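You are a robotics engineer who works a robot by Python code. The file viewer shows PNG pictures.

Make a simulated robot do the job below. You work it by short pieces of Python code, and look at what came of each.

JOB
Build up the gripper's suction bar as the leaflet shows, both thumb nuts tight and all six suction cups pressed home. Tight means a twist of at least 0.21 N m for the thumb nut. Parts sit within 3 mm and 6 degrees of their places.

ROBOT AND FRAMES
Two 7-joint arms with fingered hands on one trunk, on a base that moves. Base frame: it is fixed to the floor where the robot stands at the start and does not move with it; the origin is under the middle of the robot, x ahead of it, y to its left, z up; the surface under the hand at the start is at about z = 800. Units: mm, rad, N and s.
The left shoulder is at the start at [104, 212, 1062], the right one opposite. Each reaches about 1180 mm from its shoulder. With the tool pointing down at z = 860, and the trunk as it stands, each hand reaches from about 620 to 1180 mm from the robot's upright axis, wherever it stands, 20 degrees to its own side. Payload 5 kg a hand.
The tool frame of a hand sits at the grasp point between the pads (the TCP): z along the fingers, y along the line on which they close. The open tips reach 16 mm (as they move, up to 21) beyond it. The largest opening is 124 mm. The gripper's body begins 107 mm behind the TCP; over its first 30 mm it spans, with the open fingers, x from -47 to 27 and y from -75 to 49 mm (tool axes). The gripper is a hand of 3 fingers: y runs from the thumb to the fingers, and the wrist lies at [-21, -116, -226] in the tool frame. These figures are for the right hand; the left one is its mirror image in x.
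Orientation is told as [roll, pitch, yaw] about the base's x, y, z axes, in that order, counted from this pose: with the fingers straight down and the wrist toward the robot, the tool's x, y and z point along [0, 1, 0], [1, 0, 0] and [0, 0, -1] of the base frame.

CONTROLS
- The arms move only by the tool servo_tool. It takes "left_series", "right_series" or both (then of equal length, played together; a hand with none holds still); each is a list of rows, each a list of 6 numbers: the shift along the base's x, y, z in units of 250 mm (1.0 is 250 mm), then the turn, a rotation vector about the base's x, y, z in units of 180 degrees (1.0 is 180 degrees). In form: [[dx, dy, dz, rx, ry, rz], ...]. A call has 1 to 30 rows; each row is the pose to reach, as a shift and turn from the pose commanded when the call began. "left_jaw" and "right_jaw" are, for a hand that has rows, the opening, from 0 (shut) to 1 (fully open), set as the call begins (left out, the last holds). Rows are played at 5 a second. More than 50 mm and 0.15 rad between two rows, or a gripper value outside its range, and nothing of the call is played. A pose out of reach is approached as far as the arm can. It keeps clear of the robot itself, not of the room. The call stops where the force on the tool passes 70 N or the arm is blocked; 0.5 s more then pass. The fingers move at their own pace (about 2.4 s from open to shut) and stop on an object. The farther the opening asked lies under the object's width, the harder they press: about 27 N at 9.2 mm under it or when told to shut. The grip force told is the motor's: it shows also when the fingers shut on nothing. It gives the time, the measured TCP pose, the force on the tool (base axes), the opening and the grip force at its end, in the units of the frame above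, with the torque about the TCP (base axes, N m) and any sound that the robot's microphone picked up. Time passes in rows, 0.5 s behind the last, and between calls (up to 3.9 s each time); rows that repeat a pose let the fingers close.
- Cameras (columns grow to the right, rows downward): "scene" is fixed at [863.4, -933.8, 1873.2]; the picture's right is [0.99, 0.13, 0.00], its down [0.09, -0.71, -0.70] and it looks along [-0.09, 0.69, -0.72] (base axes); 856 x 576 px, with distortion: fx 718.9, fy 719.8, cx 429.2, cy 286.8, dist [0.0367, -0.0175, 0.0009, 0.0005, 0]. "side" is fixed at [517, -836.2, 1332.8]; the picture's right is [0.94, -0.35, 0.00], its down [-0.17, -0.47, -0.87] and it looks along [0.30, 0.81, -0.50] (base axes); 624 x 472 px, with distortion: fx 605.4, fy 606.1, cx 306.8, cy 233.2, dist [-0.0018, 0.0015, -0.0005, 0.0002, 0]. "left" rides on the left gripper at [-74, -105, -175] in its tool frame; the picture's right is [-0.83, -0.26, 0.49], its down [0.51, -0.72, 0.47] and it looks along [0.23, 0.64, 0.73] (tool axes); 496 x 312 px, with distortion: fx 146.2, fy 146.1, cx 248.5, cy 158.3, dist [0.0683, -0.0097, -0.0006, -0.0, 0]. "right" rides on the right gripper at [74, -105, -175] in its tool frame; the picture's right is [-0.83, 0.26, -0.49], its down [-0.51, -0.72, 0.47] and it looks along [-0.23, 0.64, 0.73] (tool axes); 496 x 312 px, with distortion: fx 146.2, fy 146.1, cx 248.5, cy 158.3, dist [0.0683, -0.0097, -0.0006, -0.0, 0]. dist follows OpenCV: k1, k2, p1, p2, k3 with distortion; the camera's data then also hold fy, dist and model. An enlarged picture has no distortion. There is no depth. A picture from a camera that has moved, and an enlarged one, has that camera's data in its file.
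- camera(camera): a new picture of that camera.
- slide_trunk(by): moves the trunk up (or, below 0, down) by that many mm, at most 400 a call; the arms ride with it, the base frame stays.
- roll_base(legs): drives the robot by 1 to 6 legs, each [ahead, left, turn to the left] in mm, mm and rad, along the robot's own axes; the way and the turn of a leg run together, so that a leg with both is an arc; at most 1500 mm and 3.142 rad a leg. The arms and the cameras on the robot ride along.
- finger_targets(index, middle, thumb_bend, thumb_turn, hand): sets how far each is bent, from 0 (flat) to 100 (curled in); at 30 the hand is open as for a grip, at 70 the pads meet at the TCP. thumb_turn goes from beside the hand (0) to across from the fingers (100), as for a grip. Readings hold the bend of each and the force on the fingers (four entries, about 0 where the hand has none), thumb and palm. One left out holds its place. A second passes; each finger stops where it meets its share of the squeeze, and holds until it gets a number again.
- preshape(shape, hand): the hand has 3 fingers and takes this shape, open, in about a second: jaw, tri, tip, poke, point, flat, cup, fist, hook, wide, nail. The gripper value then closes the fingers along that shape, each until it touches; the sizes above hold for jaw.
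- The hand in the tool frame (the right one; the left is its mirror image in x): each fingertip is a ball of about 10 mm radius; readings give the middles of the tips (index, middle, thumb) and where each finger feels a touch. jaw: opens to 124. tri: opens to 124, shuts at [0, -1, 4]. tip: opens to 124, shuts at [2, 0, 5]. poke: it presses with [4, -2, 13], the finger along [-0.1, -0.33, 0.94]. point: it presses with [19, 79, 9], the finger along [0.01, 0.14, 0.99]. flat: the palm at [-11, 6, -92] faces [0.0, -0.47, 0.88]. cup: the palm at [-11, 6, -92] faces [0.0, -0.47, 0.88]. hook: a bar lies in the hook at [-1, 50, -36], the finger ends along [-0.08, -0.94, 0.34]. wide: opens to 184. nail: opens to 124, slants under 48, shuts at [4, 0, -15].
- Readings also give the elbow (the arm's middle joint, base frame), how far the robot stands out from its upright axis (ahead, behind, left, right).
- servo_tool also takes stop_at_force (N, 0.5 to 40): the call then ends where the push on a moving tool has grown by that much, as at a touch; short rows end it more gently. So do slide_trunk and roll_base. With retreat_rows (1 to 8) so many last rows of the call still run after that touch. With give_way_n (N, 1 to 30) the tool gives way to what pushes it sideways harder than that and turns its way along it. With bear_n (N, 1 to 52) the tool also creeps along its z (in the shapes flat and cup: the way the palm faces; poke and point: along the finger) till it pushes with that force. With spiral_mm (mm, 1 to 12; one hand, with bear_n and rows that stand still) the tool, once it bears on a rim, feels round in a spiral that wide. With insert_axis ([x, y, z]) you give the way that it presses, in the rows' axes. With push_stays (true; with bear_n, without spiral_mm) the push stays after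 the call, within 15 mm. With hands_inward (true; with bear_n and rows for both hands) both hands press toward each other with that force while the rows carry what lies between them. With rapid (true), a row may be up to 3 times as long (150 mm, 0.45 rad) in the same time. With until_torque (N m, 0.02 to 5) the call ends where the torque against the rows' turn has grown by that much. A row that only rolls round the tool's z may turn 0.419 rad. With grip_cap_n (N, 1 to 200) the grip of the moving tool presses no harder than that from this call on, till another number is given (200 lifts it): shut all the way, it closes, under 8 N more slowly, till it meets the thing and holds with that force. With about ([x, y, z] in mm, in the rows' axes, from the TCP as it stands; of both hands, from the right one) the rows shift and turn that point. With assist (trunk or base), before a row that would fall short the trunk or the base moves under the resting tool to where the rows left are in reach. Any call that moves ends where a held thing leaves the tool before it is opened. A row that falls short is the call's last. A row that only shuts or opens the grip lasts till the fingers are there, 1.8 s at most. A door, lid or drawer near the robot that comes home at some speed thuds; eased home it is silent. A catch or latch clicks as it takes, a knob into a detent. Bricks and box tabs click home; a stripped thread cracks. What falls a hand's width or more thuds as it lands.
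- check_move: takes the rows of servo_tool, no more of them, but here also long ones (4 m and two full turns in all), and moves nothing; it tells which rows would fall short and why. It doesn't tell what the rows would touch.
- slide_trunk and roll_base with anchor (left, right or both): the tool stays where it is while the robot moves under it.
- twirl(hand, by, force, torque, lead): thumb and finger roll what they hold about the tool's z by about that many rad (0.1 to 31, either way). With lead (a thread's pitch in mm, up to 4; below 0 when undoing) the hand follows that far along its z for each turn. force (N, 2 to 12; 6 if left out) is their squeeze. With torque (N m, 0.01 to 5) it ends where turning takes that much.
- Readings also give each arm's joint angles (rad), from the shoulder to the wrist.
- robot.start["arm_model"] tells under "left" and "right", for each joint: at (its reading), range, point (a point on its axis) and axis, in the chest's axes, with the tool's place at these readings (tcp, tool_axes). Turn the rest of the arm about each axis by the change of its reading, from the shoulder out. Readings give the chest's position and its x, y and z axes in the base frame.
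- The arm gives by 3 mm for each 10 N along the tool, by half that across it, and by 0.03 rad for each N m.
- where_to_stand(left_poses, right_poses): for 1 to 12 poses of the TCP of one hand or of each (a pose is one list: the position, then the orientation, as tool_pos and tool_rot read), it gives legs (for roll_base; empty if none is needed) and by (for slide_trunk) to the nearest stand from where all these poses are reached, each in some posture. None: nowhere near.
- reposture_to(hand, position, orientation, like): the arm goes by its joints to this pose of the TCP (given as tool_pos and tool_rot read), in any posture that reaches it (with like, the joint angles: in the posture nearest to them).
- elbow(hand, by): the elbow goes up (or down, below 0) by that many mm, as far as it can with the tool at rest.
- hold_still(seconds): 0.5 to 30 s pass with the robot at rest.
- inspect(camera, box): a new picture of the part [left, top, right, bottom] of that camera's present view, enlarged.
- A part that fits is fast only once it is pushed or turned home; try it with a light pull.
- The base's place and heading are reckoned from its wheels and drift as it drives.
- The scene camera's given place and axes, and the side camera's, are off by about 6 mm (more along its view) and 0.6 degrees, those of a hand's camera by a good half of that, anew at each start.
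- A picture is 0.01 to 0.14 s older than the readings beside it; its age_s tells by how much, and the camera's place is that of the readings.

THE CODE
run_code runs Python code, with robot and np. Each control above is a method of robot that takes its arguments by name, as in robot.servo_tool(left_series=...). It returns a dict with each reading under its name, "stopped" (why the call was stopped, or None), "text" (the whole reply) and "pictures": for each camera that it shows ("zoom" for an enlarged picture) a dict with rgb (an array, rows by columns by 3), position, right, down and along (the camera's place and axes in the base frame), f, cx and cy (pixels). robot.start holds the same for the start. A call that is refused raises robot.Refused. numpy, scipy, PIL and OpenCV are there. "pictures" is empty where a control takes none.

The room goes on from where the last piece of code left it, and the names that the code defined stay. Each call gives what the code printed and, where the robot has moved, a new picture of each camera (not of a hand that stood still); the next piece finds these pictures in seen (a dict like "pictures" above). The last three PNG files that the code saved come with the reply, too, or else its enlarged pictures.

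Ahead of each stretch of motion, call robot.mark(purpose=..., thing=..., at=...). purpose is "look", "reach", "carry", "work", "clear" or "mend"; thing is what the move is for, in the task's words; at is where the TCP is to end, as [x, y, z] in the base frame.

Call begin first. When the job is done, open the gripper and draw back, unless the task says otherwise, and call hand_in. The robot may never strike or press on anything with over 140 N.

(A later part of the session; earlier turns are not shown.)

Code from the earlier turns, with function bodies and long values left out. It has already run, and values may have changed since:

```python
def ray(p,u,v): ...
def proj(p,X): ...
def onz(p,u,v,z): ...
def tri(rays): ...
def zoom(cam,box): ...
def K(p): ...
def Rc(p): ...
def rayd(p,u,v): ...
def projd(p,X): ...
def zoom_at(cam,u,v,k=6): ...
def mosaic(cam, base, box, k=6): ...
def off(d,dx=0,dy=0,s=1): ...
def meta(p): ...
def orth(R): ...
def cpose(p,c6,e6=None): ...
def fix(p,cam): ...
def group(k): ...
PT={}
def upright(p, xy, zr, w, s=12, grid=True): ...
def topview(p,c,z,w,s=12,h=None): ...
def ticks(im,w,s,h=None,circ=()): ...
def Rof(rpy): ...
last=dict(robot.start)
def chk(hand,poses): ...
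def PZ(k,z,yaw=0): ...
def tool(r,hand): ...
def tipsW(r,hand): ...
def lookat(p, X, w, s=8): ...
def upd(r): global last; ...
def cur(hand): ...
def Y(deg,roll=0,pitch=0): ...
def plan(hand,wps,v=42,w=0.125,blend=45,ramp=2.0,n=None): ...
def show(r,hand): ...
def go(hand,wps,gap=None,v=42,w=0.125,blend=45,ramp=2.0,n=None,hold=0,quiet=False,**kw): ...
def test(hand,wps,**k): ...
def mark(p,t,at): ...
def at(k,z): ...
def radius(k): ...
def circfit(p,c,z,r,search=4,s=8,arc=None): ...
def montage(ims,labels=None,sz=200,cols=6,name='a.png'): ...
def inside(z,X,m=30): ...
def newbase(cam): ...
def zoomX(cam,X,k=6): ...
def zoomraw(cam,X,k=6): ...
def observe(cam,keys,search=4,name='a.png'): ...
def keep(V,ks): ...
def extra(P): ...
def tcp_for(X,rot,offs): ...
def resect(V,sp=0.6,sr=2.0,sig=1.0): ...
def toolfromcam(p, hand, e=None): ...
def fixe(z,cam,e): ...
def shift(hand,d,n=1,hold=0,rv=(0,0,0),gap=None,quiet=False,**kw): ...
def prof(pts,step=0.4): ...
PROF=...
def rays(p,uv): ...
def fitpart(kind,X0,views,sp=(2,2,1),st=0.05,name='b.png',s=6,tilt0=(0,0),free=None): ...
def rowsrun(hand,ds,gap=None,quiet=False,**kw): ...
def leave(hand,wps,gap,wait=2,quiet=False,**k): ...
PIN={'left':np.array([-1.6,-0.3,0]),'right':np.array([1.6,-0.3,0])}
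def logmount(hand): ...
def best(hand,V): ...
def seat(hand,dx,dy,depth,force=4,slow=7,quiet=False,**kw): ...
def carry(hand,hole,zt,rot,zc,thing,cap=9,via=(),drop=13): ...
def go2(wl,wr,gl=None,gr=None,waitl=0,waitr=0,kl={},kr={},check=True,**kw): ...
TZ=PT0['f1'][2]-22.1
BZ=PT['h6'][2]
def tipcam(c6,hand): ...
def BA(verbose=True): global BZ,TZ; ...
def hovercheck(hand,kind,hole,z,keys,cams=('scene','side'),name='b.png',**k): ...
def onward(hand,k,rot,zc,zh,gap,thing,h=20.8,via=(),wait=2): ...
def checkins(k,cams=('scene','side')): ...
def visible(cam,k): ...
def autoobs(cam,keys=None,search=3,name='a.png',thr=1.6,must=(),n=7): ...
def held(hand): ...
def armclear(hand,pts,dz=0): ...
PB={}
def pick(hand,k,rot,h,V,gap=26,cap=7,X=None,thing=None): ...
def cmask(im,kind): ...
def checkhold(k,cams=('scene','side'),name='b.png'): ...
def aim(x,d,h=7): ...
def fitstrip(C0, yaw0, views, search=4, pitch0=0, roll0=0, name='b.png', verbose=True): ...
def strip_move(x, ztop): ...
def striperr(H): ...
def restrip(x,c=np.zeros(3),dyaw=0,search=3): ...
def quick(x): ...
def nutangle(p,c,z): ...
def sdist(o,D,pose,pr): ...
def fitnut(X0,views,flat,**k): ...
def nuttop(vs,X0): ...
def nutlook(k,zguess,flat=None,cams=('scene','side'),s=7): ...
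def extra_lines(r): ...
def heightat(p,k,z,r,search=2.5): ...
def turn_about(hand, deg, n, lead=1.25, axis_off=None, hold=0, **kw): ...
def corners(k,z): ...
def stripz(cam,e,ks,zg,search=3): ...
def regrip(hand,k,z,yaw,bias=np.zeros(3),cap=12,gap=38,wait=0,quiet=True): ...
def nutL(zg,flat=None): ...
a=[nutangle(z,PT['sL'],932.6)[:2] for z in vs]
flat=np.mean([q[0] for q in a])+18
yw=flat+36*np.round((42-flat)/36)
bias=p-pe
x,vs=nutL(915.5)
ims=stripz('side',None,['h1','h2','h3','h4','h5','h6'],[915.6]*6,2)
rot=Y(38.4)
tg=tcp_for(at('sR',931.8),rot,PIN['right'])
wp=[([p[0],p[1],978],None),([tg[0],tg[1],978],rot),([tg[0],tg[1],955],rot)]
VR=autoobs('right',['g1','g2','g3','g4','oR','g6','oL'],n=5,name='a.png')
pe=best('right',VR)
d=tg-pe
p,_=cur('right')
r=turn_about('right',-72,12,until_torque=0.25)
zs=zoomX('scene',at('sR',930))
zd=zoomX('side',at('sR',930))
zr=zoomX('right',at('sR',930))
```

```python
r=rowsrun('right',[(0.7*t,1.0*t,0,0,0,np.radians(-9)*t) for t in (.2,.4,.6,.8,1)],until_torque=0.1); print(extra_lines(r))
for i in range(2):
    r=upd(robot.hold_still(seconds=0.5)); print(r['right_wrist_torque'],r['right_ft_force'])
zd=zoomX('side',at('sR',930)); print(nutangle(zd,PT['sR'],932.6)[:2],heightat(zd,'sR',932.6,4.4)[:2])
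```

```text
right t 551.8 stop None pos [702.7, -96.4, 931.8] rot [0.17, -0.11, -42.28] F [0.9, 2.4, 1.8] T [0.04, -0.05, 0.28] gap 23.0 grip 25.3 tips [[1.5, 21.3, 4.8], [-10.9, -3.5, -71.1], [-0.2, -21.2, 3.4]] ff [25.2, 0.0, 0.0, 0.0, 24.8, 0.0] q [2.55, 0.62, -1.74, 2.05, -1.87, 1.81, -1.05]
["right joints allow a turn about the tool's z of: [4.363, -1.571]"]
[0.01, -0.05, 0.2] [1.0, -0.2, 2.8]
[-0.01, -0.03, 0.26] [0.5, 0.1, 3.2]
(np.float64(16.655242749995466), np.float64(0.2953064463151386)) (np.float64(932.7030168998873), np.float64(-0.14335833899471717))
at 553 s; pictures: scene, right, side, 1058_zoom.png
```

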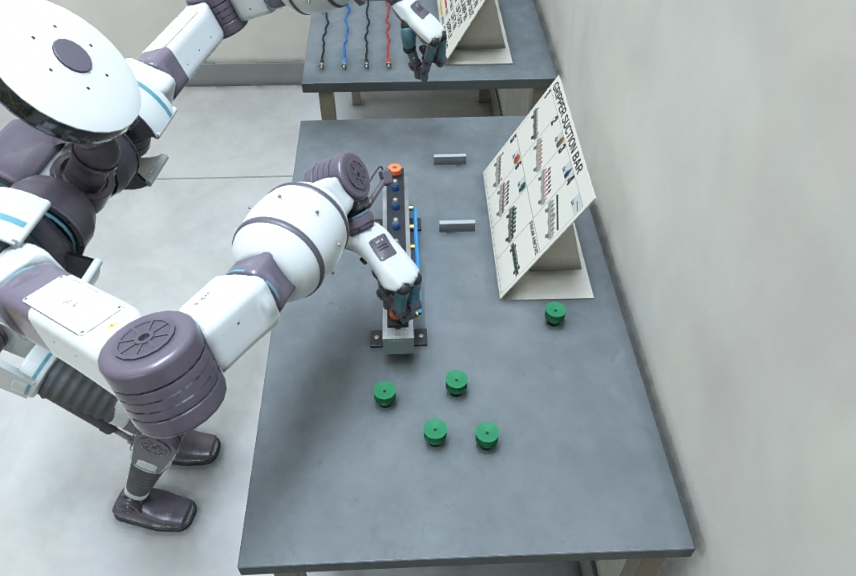

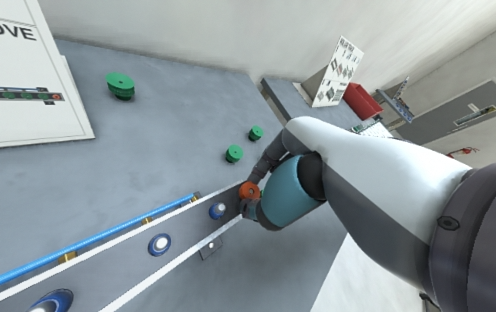

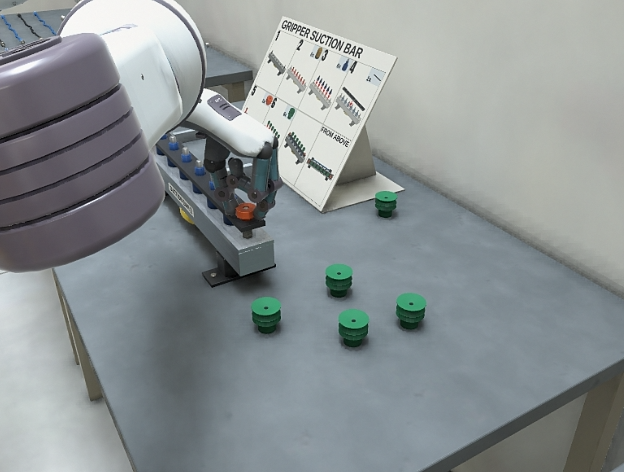

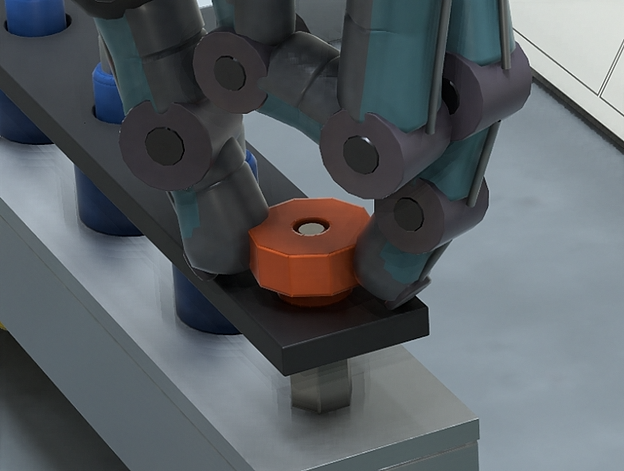

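```python
p,_=cur('right'); rot=Y(34.7); tg=tcp_for(at('sR',932.3),rot,PIN['right'])+[0.3,0.6,0]
leave('right',[(p+[0,0,1.5],None),(tg,rot)],gap=40,wait=3,w=0.14,ramp=1.2,blend=1)
r=shift('right',[0,0,0],hold=5,gap=0,grip_cap_n=26); t0=r['right_wrist_torque'][2]; print(r.get('right_touch'))
r=turn_about('right',-30,15,until_torque=float(np.clip(0.27-t0,0.22,0.36))); print(extra_lines(r),r.get('right_touch'))
for i in range(2):
    r=upd(robot.hold_still(seconds=0.5)); print(r['right_wrist_torque'],r['right_ft_force'])
zd=zoomX('side',at('sR',930)); zs=zoomX('scene',at('sR',930)); print([nutangle(z,PT['sR'],932.6)[:2] for z in (zs,zd)],nuttop([zs,zd],at('sR',932.6))); montage([topview(z,PT['sR'],932.6,22,7) for z in (zs,zd)],sz=308,name='a.png')
```

```text
right t 559.2 stop None pos [707.8, -94.8, 932.4] rot [-0.06, -0.17, 34.66] F [-1.3, 0.2, 0.5] T [0.01, 0.01, 0.01] gap 43.6 grip 0.1 tips [[1.5, 29.9, 5.4], [-12.8, -4.4, -56.7], [0.9, -31.1, 3.0]] ff [0.0, 0.0, 0.1, 0.0, 0.0, 0.1] q [2.49, 0.91, -1.69, 2.08, -1.76, 1.04, -2.48]
right t 561.6 stop None pos [707.8, -94.6, 932.3] rot [0.11, -0.29, 34.49] F [0.4, 1.1, 0.2] T [0.02, 0.0, 0.01] gap 25.8 grip 12.0 tips [[2.2, 19.6, 5.4], [-12.8, -4.2, -70.1], [-0.1, -25.2, 3.0]] ff [11.3, 0.0, 0.0, 0.0, 10.9, 0.0] q [2.49, 0.91, -1.69, 2.08, -1.76, 1.04, -2.48]
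[[1.1, 13.0, 6.0], None, [0.3, -17.2, 3.1]]
right t 565.4 stop None pos [708.1, -95.1, 932.1] rot [0.29, 0.06, 4.58] F [0.8, -0.6, -0.6] T [0.01, -0.03, 0.31] gap 21.6 grip 26.8 tips [[2.2, 17.1, 4.3], [-12.8, -3.0, -71.0], [-3.1, -24.1, 3.2]] ff [26.2, 0.0, 0.1, 0.1, 25.2, 0.0] q [2.55, 0.83, -1.72, 2.14, -1.96, 1.32, -1.84]
["right joints allow a turn about the tool's z of: [5.236, -0.873]"] [[1.3, 11.9, 3.9], None, [-2.5, -16.5, 2.8]]
[-0.01, -0.01, 0.34] [-0.7, -0.1, -0.9]
[0.03, -0.01, 0.31] [-0.8, -3.4, -0.1]
[(np.float64(-14.97450628794679), np.float64(0.41842008877150677)), (np.float64(-7.981067955498807), np.float64(0.23163400364329964))] (array([704.46406622, -94.36957218, 932.61254656]), [0.01844294173656426, 0.018442941736805964])
at 567 s; pictures: scene, right, side, a.png
```

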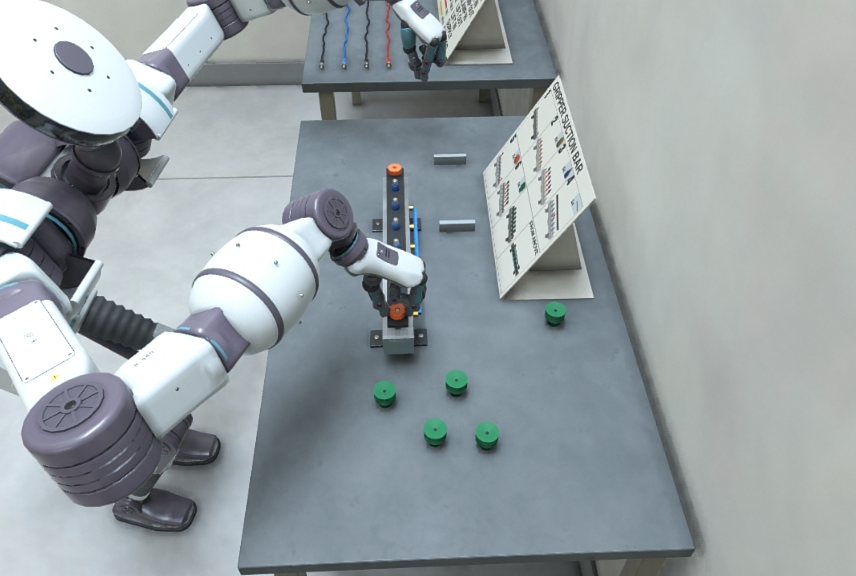

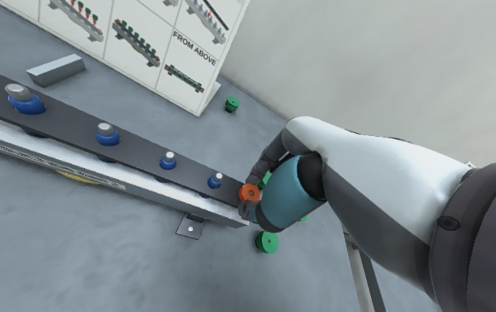

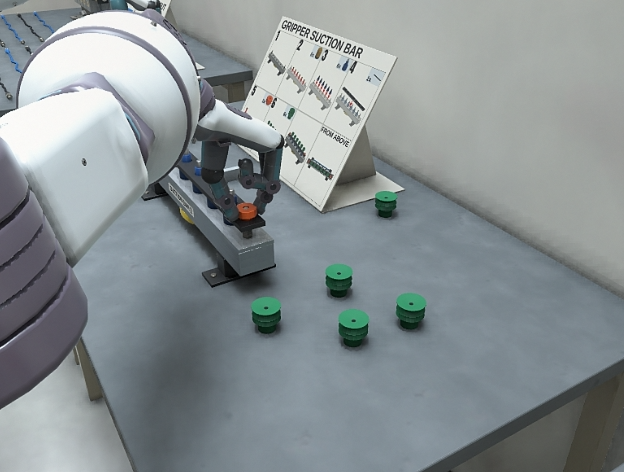

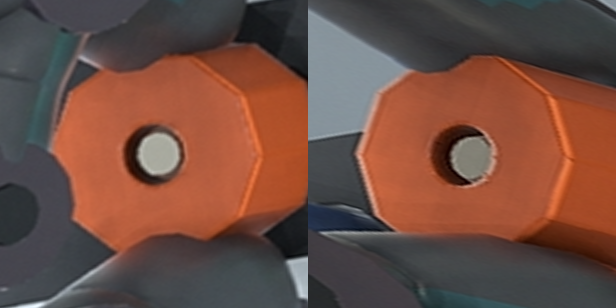

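```python
PIN['left']=np.array([-0.5,-0.6,0]); PIN['right']=np.array([0.6,-0.6,0])
p,_=cur('right'); rr=Y(12); tr=tcp_for(at('g1',880),rr,PIN['right'])
for yw in (-60,-70,-80):
    print(yw,test('left',[(at('g6',960),Y(yw)),(at('g6',824),Y(yw))]))
rl=Y(-72); tl=tcp_for(at('g6',880),rl,PIN['left'])
mark('reach','suction cup 1',tl-[0,0,54])
go2([([tl[0],tl[1],975],rl),(tl,rl)],[([p[0],p[1],965],None),([tr[0],tr[1],965],rr),(tr,rr)],gl=56,gr=56,waitr=3,kr=dict(v=30,blend=25))
print(last['left_elbow'],last['right_elbow'])
VL=autoobs('left',must=['g6'],n=4,name='a.png')
```

```text
-60 every row is in reach
-70 every row is in reach
-80 every row is in reach
left t 572.3 stop None pos [488.4, 200.6, 879.6] rot [0.17, 0.0, -71.96] F [-0.1, 0.6, 0.6] T [0.04, -0.02, 0.03] gap 54.0 grip 0.1 tips [[0.4, 37.7, 5.4], [12.6, -4.3, -57.4], [-0.4, -38.9, 3.4]] ff [0.1, 0.1, 0.0, 0.1, 0.0, 0.0] q [1.7, 1.37, -0.9, 2.44, 1.77, -1.12, -0.23]
right t 572.3 stop None pos [694.4, -202.6, 882.0] rot [-0.17, 0.0, 11.34] F [-0.5, -0.3, -0.8] T [-0.03, -0.01, 0.01] gap 55.9 grip 0.0 tips [[0.1, 37.1, 5.2], [-13.2, -3.6, -57.2], [-0.1, -38.9, 3.0]] ff [0.0, 0.0, 0.0, 0.1, 0.0, 0.0] q [2.47, 1.09, -1.76, 2.2, -2.0, 1.15, -2.12]
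[221.6, 674.3, 1021.0] [347.2, -620.2, 1117.8]
['g6 [1.  0.1]', 'sL [1.1 0.1]', 'oL [ 1.1 -0.3]', 'sR [ 2.9 -2.8]', 'g1 [ 1.6 -1.9]']
e [-0.51 -0.2   0.06  1.04 -1.21  0.55] res [1.  0.2 0.4 0.4 0.2]
at 572 s; pictures: scene, right, left, side, a.png
```

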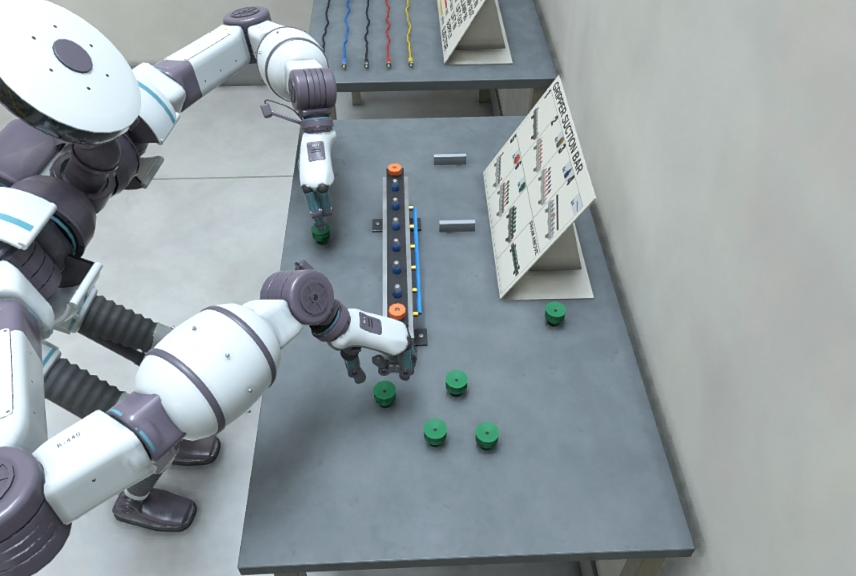

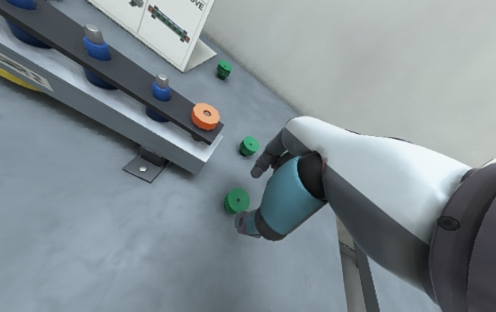

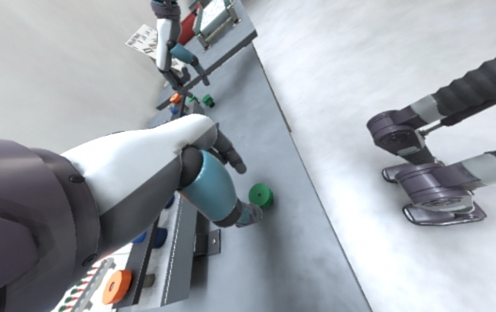

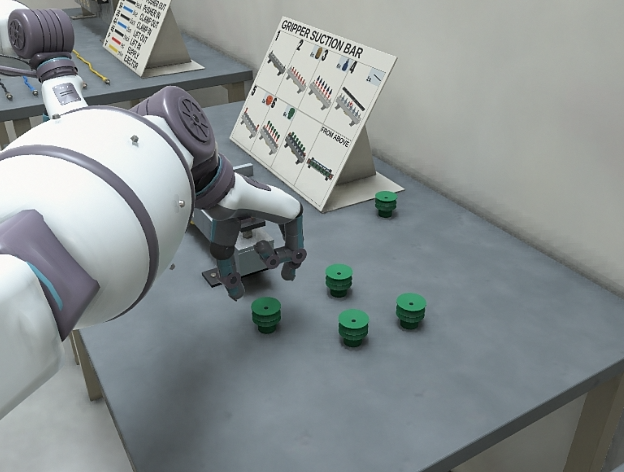

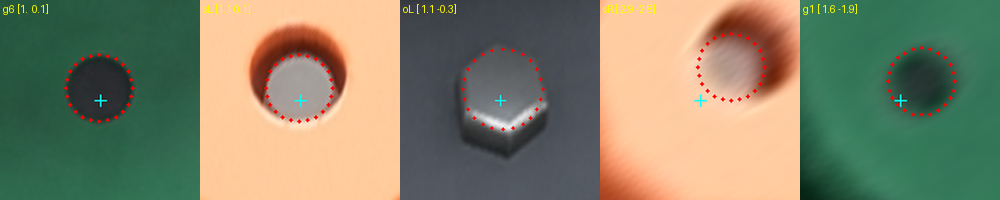

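```python
NZ=BZ+53.1; NIP={}; ims=[]
PROFb=PROF['b'].copy(); PROF['b']=prof([(8,30.0),(8,41.5),(6.8,43.6)])
VR=autoobs('right',must=['g1'],n=4,name='a.png')
for i,k in enumerate(['h1','h2','h3','h4','h5','h6']):
    zs=zoomX('scene',at(k,925))
    X,sc,I=circfit(zs,PT[k],NZ,3.7,2.5); ims.append(I)
    vs=[zs]+([fixe(zoomraw('right',at(k,925)),'right',VR['e'])] if i<3 else [])
    x,im=fitpart('b',at(k,BZ),vs,name=None,st=0.002,sp=(2,2,.05))
    NIP[k]=np.r_[(X[:2]+x[:2])/2,NZ]; print(k,'tip',(X-PT[k])[:2].round(2),'neck',(x[:3]-PT[k])[:2].round(2))
PROF['b']=PROFb; montage(ims,name='a.png')
```

```text
['g1 [0.2 0.2]', 'sR [0.3 0.3]', 'oR [0.  0.1]', 'g2 [0.1 0.3]', 'g5 [0.1 0.6]']
e [-0.09 -0.08 -0.11  0.43 -0.44 -0.59] res [0.1 0.4 0.4 0.2 0.2]
fit b base [696.22 -44.07 885.52] tilt(deg about x,y) [0. 0.] bias [-0.47 -0.6 ] sd [0.11 0.1  0.05] [0.1 0.1] inl [99, 90]
h1 tip [ 0.87 -0.24] neck [ 0.4  -1.08]
fit b base [685.48  16.52 885.52] tilt(deg about x,y) [0. 0.] bias [-0.08 -0.26] sd [0.09 0.11 0.05] [0.1 0.1] inl [137, 90]
h2 tip [ 0.07 -1.24] neck [ 0.07 -1.67]
fit b base [675.2   77.6  885.54] tilt(deg about x,y) [ 0. -0.] bias [-0.06 -0.24] sd [0.09 0.13 0.05] [0.1 0.1] inl [139, 57]
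h3 tip [ 0.13 -0.98] neck [ 0.24 -1.76]
fit b base [664.84 138.59 885.56] tilt(deg about x,y) [0. 0.] bias [-0.06] sd [0.09 0.15 0.05] [0.1 0.1] inl [140]
h4 tip [ 0.05 -0.06] neck [ 0.26 -1.86]
fit b base [654.34 199.77 885.56] tilt(deg about x,y) [0. 0.] bias [-0.08] sd [0.09 0.16 0.05] [0.1 0.1] inl [140]
h5 tip [-0.29  0.26] neck [ 0.14 -1.8 ]
fit b base [644.07 260.85 885.55] tilt(deg about x,y) [0. 0.] bias [-0.08] sd [0.09 0.16 0.05] [0.1 0.1] inl [141]
h6 tip [-0.09  0.43] neck [ 0.27 -1.81]
at 572 s; pictures: a.png
```

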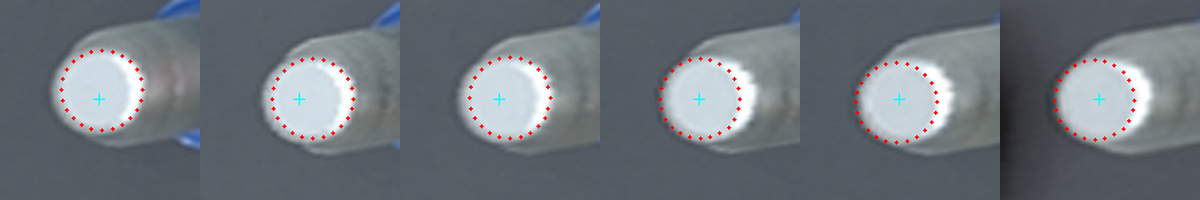

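```python
for k,o in dict(h1=(0.8,0.6),h2=(0.07,-0.2),h3=(0.13,0.0),h4=(0.05,-0.06),h5=(-0.25,0.2),h6=(-0.05,0.35)).items(): NIP[k]=np.array([PT[k][0]+o[0],PT[k][1]+o[1],NZ])
r=pick('left','g6',Y(-72),26.3,VL,gap=52,X=PB['g6']); print(last['left_finger_gap'])
newbase('left'); zs=zoomX('scene',at('g6',820)); zl=zoomX('left',at('g6',820))
x,_=fitpart('g',at('g6',TZ+.3),[zs,zl],s=5); print((x[:3]-PB['g6']).round(2))
```

```text
tool by cam [487.01 201.45 879.14] read [488.4 200.6 879.6]
d [-1.700e-01 -4.000e-02 -5.261e+01]
left t 575.5 stop None pos [488.3, 202.3, 829.0] rot [0.06, 0.0, -71.91] F [-0.4, 0.0, -0.3] T [0.0, 0.02, 0.01] gap 31.7 grip 7.1 tips [[-2.0, 24.8, 4.9], [13.2, -3.9, -68.1], [-0.3, -29.3, 4.1]] ff [6.1, 0.0, 0.0, 0.0, 6.1, 0.0] q [1.61, 1.38, -0.94, 2.44, 1.68, -1.04, -0.26]
[[-2.1, 17.3, 4.6], None, [0.3, -20.3, 3.5]]
31.7
fit g base [485.61 203.53 801.45] tilt(deg about x,y) [-0.7 -0.1] bias [-0.06  0.44] sd [0.11 0.18 0.1 ] [0.4 0.3] inl [122, 183]
[-0.99  1.96  0.56]
at 575 s; pictures: scene, left, side, b.png
```

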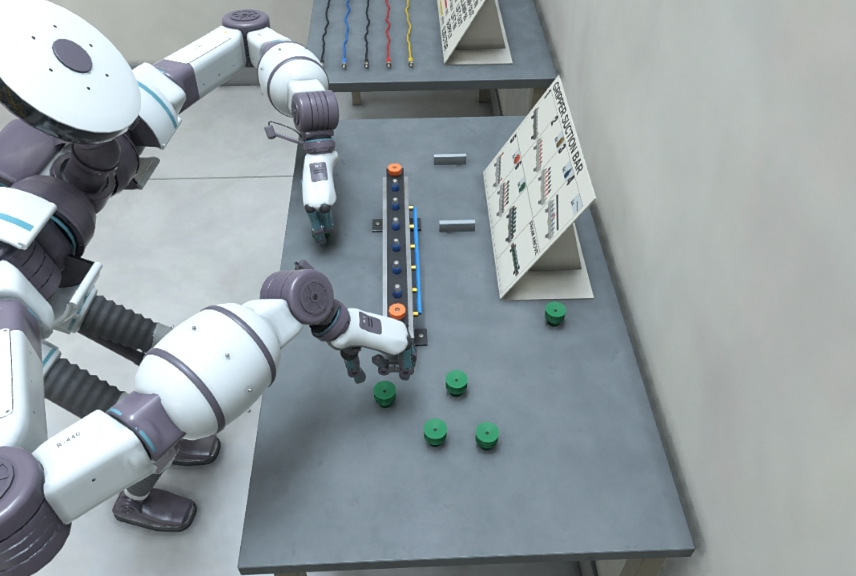

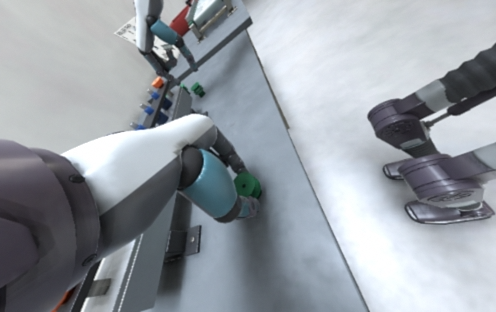

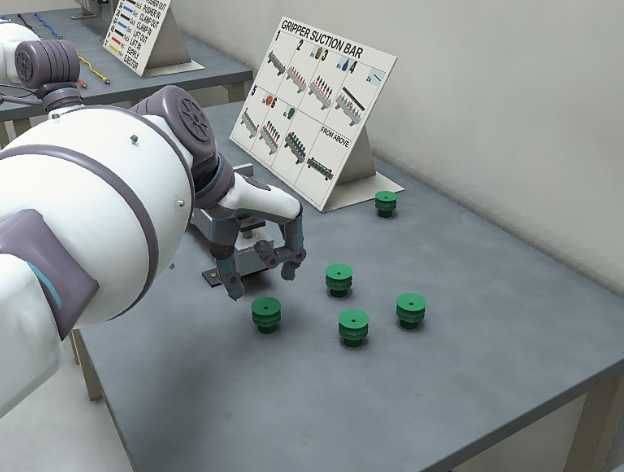

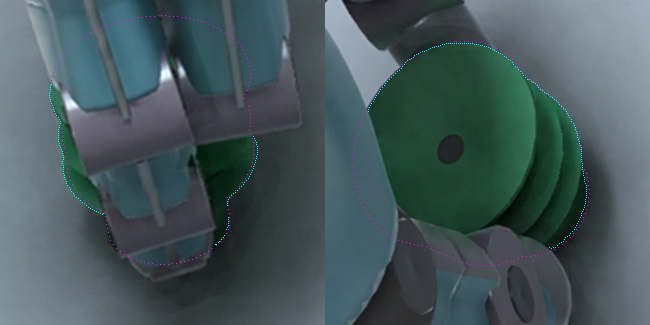

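```python
carry('left','h6',NZ+5+26.8,Y(3),992,'suction cup 1',cap=22,drop=15)
def cupcheck(hand,k,zg,cams=('scene','side'),keys=None,s=5):
    V=autoobs(hand,keys or ['oL','oR','sL','sR','g1','g2','g3','g4','g5'] ,name='a.png')
    c=at(k,zg+19); vs=[zoomX(cm,c) for cm in cams]+[fixe(zoomraw(hand,c),hand,V['e'])]
    x,_=fitpart('g',[NIP[k][0],NIP[k][1],zg],vs,s=s,sp=(2,2,2)); d=x[:3]-NIP[k]; print('base - tip',d.round(2)); best(hand,V); return V,x,d
V,x,d=cupcheck('left','h6',NZ+5)
```

```text
left t 579.4 stop None pos [643.0, 262.6, 968.3] rot [-0.29, 0.0, 2.81] F [0.3, 0.2, -0.4] T [0.0, -0.01, 0.03] gap 28.9 grip 22.2 tips [[-0.7, 23.7, 5.4], [13.0, -3.7, -72.1], [0.5, -28.2, 3.5]] ff [22.8, 0.0, 0.0, 0.0, 22.8, 0.1] q [1.99, 1.16, -0.96, 2.29, 1.18, -1.64, 1.06]
[644.7 263.3 970.5] [[-1.8, 17.2, 5.3], None, [0.1, -19.9, 2.3]]
['oL [-1.2 -1.2]', 'oR [-1.1 -0.4]', 'g2 [-1.1 -0.2]', 'g5 [-1.5 -0.2]']
e [ 0.53  0.42  0.38 -1.04  1.17 -0.6 ] res [1.  0.6 0.2 0.6]
fit g base [642.26 263.88 940.95] tilt(deg about x,y) [ 0.1 -0.3] bias [0.2  0.   0.02] sd [0.07 0.18 0.1 ] [0.3 0.2] inl [282, 0, 154]
base - tip [-1.49  0.87  2.29]
tool by cam [644.39 263.   967.53] read [643.  262.6 968.3]
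at 579 s; pictures: scene, left, side, a.png, b.png
```

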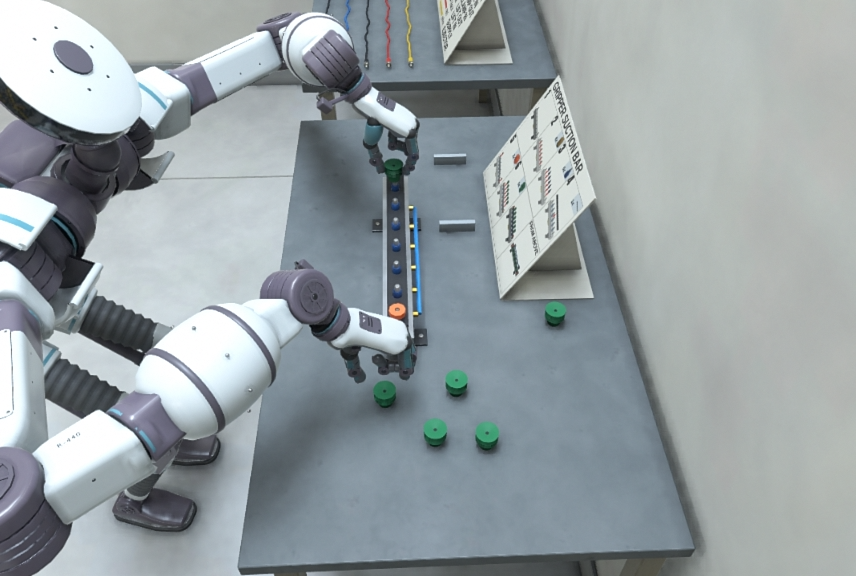

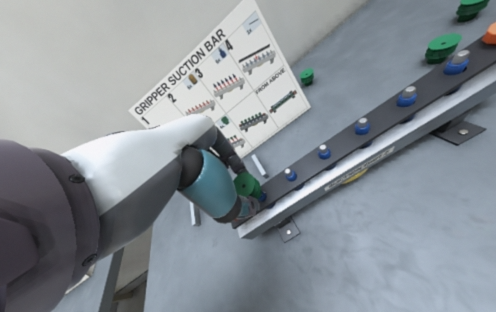

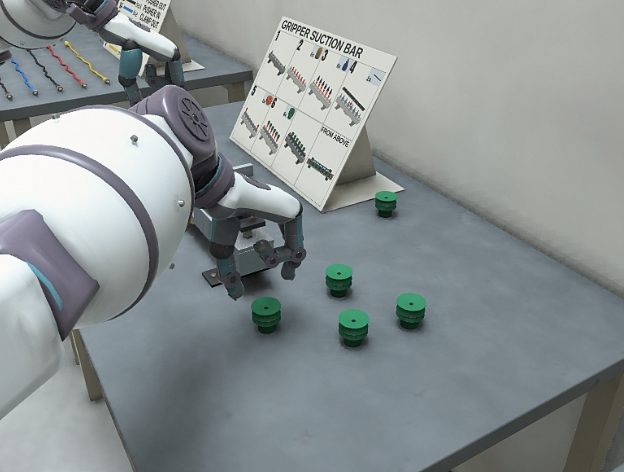

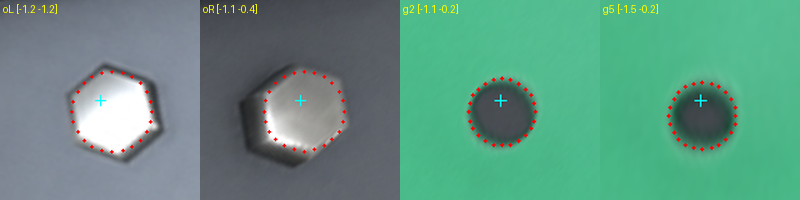

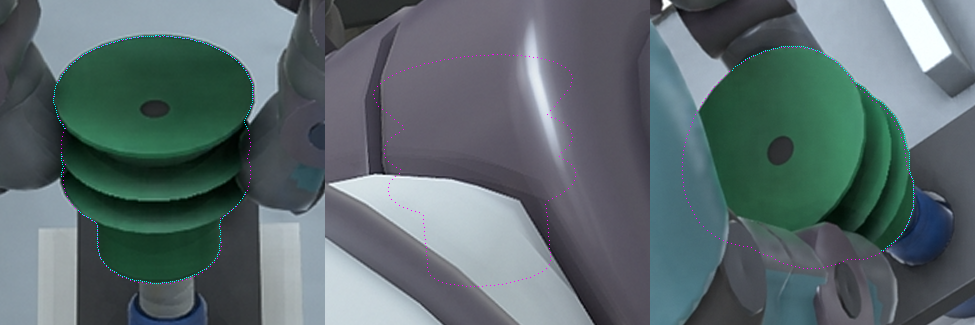

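```python
r=rowsrun('left',[(-d[0],-d[1],-z) for z in (0.2,1,2.2,3.5,5,6.5,8,9.5,11,12.5)],stop_at_force=6); print(extra_lines(r))
def cuplook(hand,k,zg,cams=('scene',),s=5,name='b.png'):
    newbase(hand); c=at(k,zg+19); vs=[zoomX(cm,c) for cm in cams]+[zoomX(hand,c)]
    x,_=fitpart('g',[NIP[k][0],NIP[k][1],zg],vs,s=s,sp=(.4,.4,3),name=name); d=x[:3]-NIP[k]; print('base - tip',d.round(2)); return x
x=cuplook('left','h6',last['left_tool_pos'][2]-27)
```

```text
left t 581.7 stop None pos [644.3, 262.1, 958.8] rot [-0.29, 0.0, 2.81] F [-0.6, 1.0, 0.2] T [0.01, 0.02, 0.01] gap 28.7 grip 21.8 tips [[-1.2, 23.5, 4.5], [13.0, -3.7, -72.1], [-0.1, -27.5, 4.2]] ff [21.9, 0.1, 0.0, 0.0, 22.5, 0.0] q [1.97, 1.16, -0.97, 2.29, 1.15, -1.62, 1.06]
["left joints allow a turn about the tool's z of: [4.014, -1.92]"]
fit g base [644.02 262.96 929.14] tilt(deg about x,y) [ 0.8 -0.5] bias [ 0.22 -0.13] sd [0.09 0.2  0.13] [0.3 0.2] inl [295, 85]
base - tip [ 0.27 -0.05 -9.52]
at 582 s; pictures: scene, left, side, b.png
```

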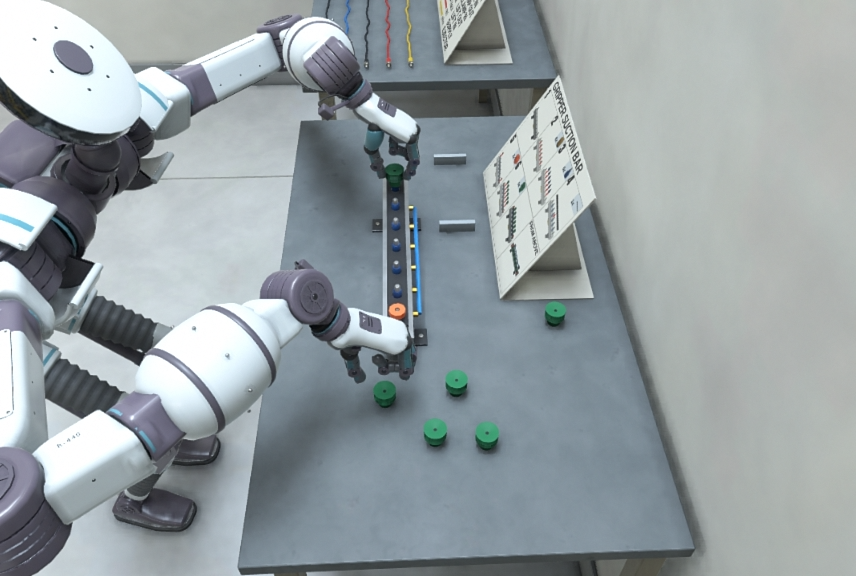

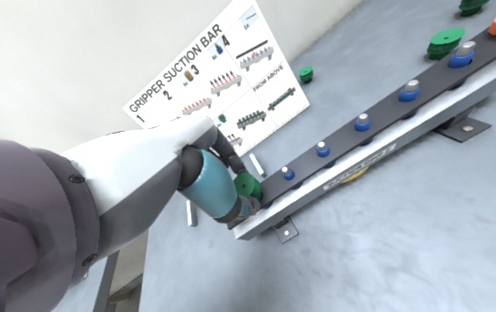

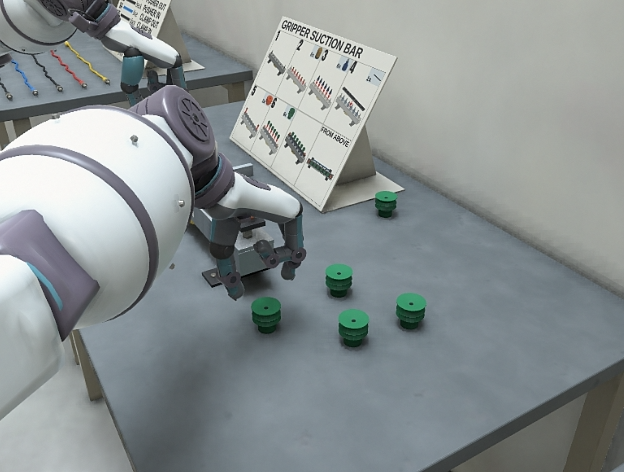

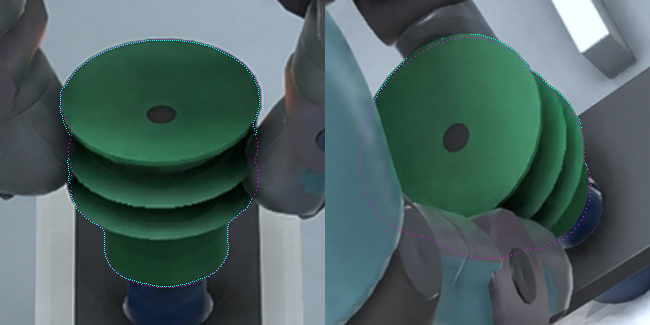

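```python
mark('work','suction cup 1',np.array(last['left_tool_pos'])-[0,0,2])
r=rowsrun('left',[(0,0,0)]*6,bear_n=20); print(extra_lines(r),r.get('left_touch'),r.get('left_mean force'))
x=cuplook('left','h6',928.5)
```

```text
left t 583.1 stop None pos [644.3, 260.8, 953.2] rot [-0.29, -0.34, 2.98] F [0.9, 3.6, 18.9] T [-0.01, 0.07, 0.09] gap 30.0 grip 21.4 tips [[-0.8, 23.5, 5.6], [13.0, -3.7, -72.1], [0.8, -28.2, 3.1]] ff [24.5, 0.0, 0.0, 0.0, 23.8, 0.0] q [1.96, 1.16, -0.97, 2.3, 1.14, -1.62, 1.07]
["left joints allow a turn about the tool's z of: [4.014, -1.92]", 'heard: snap'] [[-1.5, 17.3, 5.1], None, [0.9, -20.1, 3.0]] [-0.22, 2.7, 14.15]
fit g base [643.73 263.56 926.85] tilt(deg about x,y) [-0.1 -0.5] bias [0.24 0.3 ] sd [0.08 0.17 0.1 ] [0.3 0.2] inl [292, 152]
base - tip [ -0.02   0.55 -11.81]
at 583 s; pictures: scene, left, side, b.png
```

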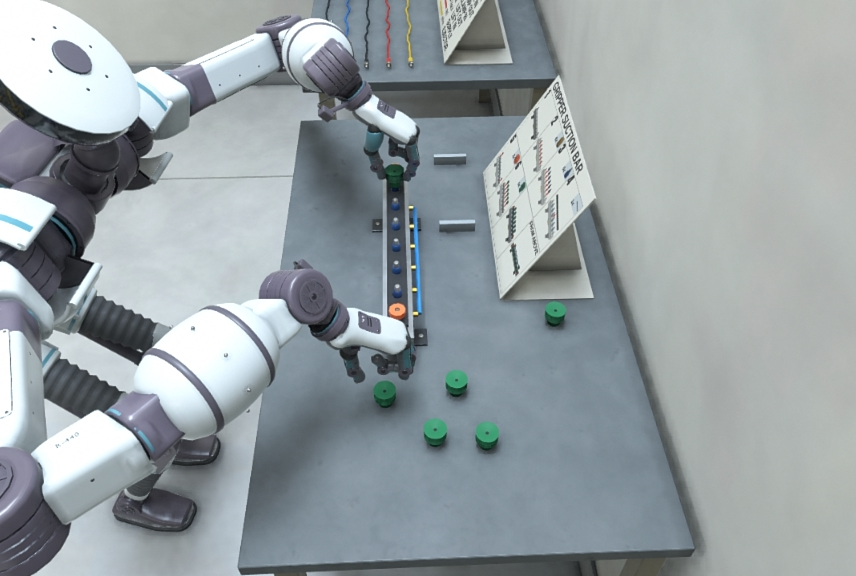

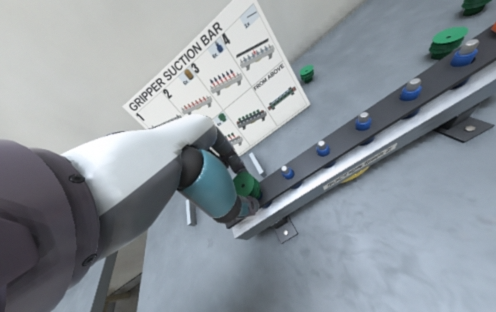

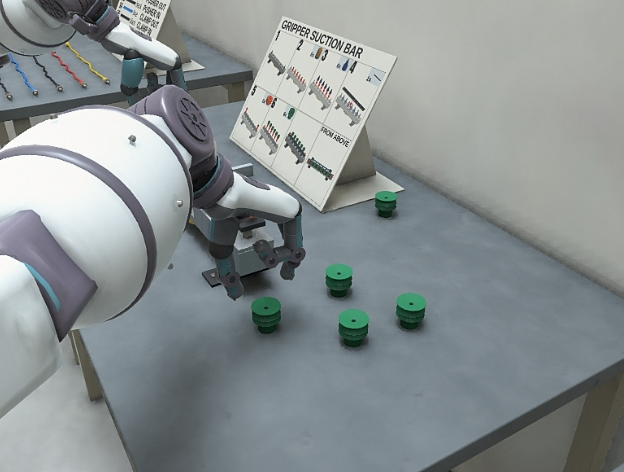

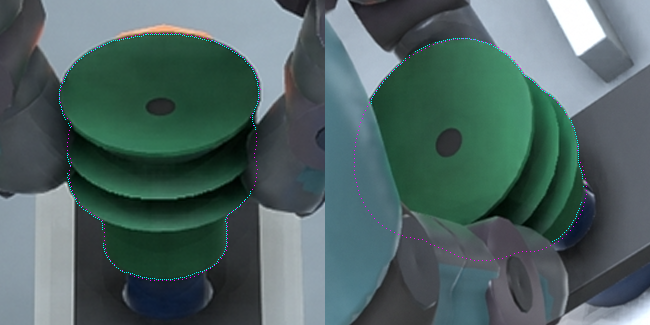

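```python
r=rowsrun('left',[(0,0,z) for z in (0.6,1.2,1.8,2.4,2.4,2.4)]); print(extra_lines(r),r.get('left_mean force'))
x=cuplook('left','h6',927,name=None)
```

```text
left t 584.4 stop None pos [644.7, 260.8, 953.2] rot [-0.29, -0.11, 3.04] F [-3.6, 2.8, 16.2] T [-0.02, 0.07, 0.08] gap 30.3 grip 21.7 tips [[-2.2, 22.8, 5.0], [13.0, -3.7, -72.1], [0.8, -28.2, 3.1]] ff [23.1, 0.1, 0.0, 0.0, 25.0, 0.0] q [1.96, 1.16, -0.97, 2.29, 1.14, -1.62, 1.07]
["left joints allow a turn about the tool's z of: [4.014, -1.92]"] [-2.31, 3.4, 15.9]
fit g base [643.96 262.46 927.86] tilt(deg about x,y) [ 0.5 -0.4] bias [0.27 0.1 ] sd [0.08 0.18 0.11] [0.3 0.2] inl [286, 140]
base - tip [  0.22  -0.55 -10.79]
at 584 s; pictures: scene, side, 1126_zoom.png, 1127_zoom.png
```

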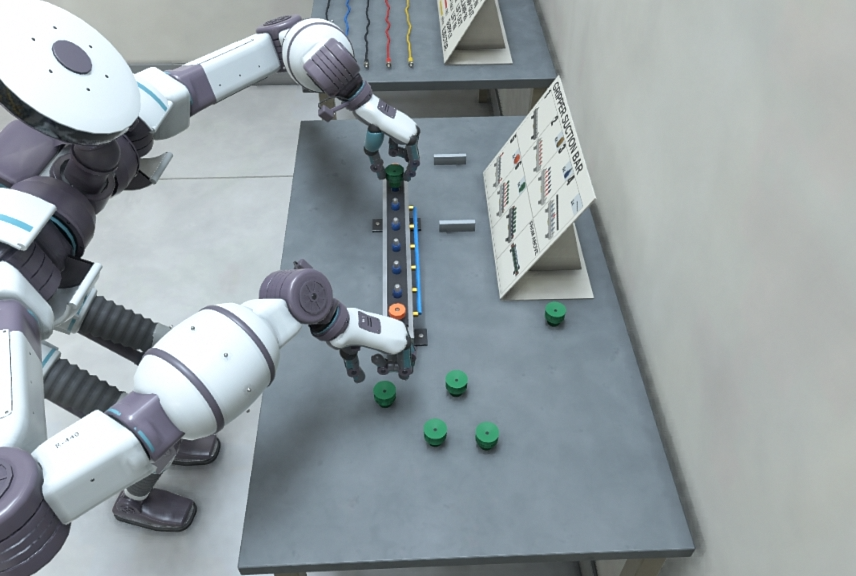

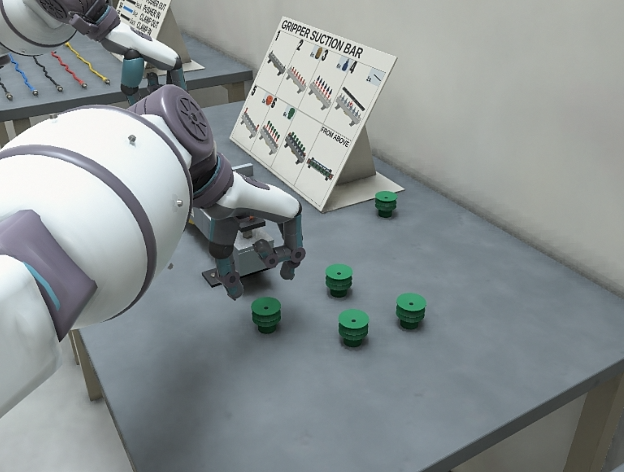

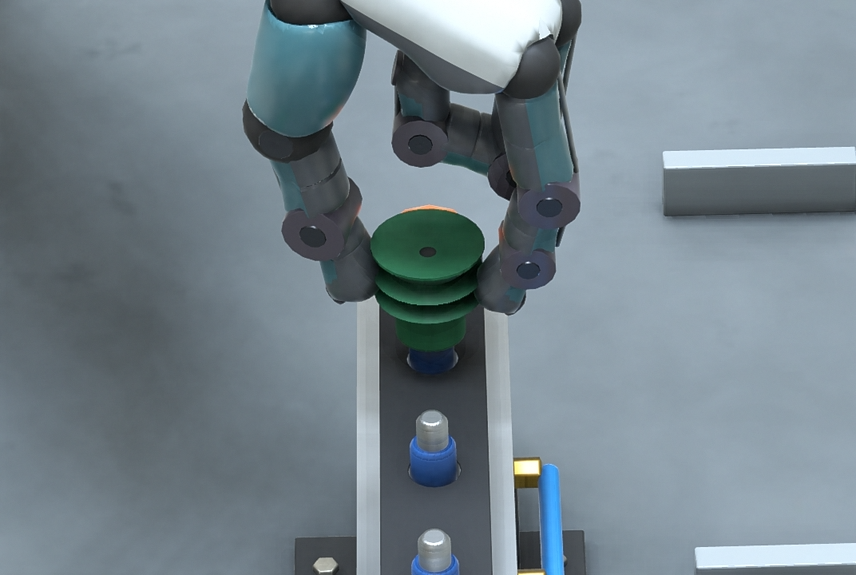

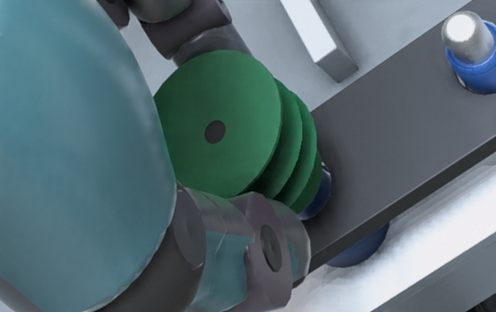

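```python
r=rowsrun('left',[(0,0,z) for z in (1.5,3,4.5,6,7,7,7)]); print(extra_lines(r),r.get('left_mean force'))
def cupz(k,zg=927.4,cams=('scene',),name=None):
    x,_=fitpart('g',[NIP[k][0],NIP[k][1],zg],[zoomX(cm,at(k,zg+19)) for cm in cams],s=5,sp=(.5,.05,3),st=0.03,name=name); print(k,'base - tip',(x[:3]-NIP[k]).round(2)); return x
x=cupz('h6',name='b.png')
```

```text
left t 585.9 stop None pos [646.3, 262.0, 954.2] rot [-0.17, -0.06, 2.98] F [-0.1, 2.5, 1.9] T [0.02, -0.03, 0.07] gap 29.4 grip 22.1 tips [[-0.9, 23.7, 5.1], [13.0, -3.7, -72.1], [0.8, -28.2, 3.1]] ff [22.6, 0.0, 0.1, 0.1, 22.5, 0.1] q [1.96, 1.16, -0.96, 2.29, 1.15, -1.62, 1.07]
["left joints allow a turn about the tool's z of: [4.014, -1.92]"] [-0.24, 3.34, 1.86]
fit g base [643.69 263.01 927.06] tilt(deg about x,y) [-0.3 -0.4] bias [0.24] sd [0.08 0.05 0.13] [0.5 0.2] inl [291]
h6 base - tip [ -0.06   0.   -11.59]
at 586 s; pictures: scene, side, b.png
```

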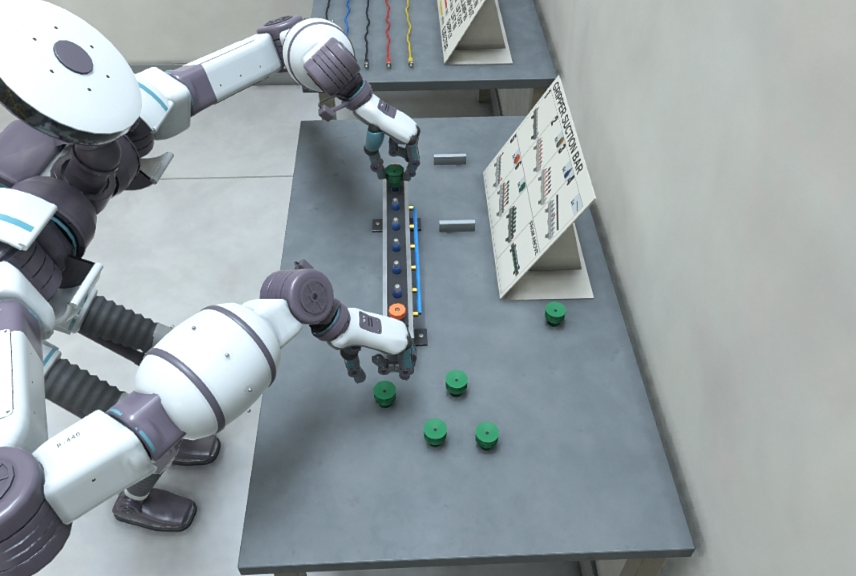

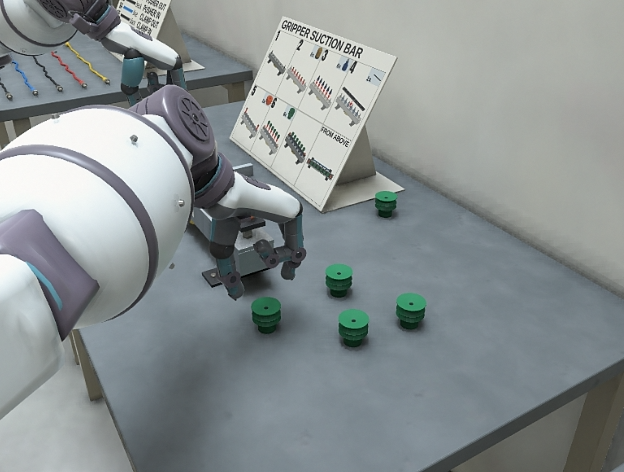

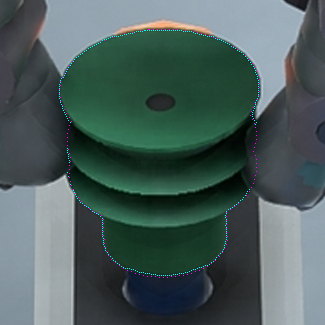

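```python
r=rowsrun('left',[(0,0.6,z) for z in (1.2,2.4,3.2,3.2,3.2)]); f=r.get('left_mean force'); print(extra_lines(r),f)
x=cupz('h6',name='b.png')
if f[2]<-2.5 and x[2]<927.9:
    p,_=cur('left'); mark('clear','suction cup 1',[640,480,1060])
    leave('left',[([p[0],p[1],1030],None),([640,480,1060],Y(-10))],gap=56,wait=3,blend=30)
    x=cupz('h6',name='b.png')
```

```text
left t 587.0 stop None pos [646.4, 262.0, 954.5] rot [-0.23, 0.23, 2.92] F [0.6, 2.7, -3.7] T [0.0, -0.03, 0.01] gap 29.3 grip 21.8 tips [[-2.3, 22.6, 5.0], [13.0, -3.7, -72.1], [1.2, -28.2, 3.2]] ff [21.7, 0.0, 0.1, 0.0, 21.5, 0.0] q [1.96, 1.16, -0.96, 2.29, 1.15, -1.63, 1.06]
["left joints allow a turn about the tool's z of: [4.014, -1.92]"] [0.07, 2.25, -4.0]
fit g base [643.68 263.01 927.06] tilt(deg about x,y) [-0.4 -0.4] bias [0.24] sd [0.08 0.05 0.13] [0.5 0.2] inl [296]
h6 base - tip [ -0.07   0.   -11.6 ]
left t 591.7 stop None pos [640.9, 479.5, 1062.9] rot [0.11, -0.23, -9.97] F [0.6, -0.1, 0.6] T [-0.02, -0.03, -0.01] gap 55.4 grip 0.1 tips [[0.1, 37.7, 4.9], [13.0, -4.2, -56.8], [-0.3, -38.7, 3.9]] ff [0.1, 0.0, 0.0, 0.1, 0.0, 0.1] q [1.95, 1.47, -0.77, 1.97, 1.55, -1.46, 0.32]
fit g base [643.64 263.01 927.38] tilt(deg about x,y) [-0.3 -0. ] bias [0.12] sd [0.07 0.05 0.13] [0.4 0.2] inl [347]
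h6 base - tip [ -0.11   0.   -11.28]
at 592 s; pictures: scene, left, side, b.png
```

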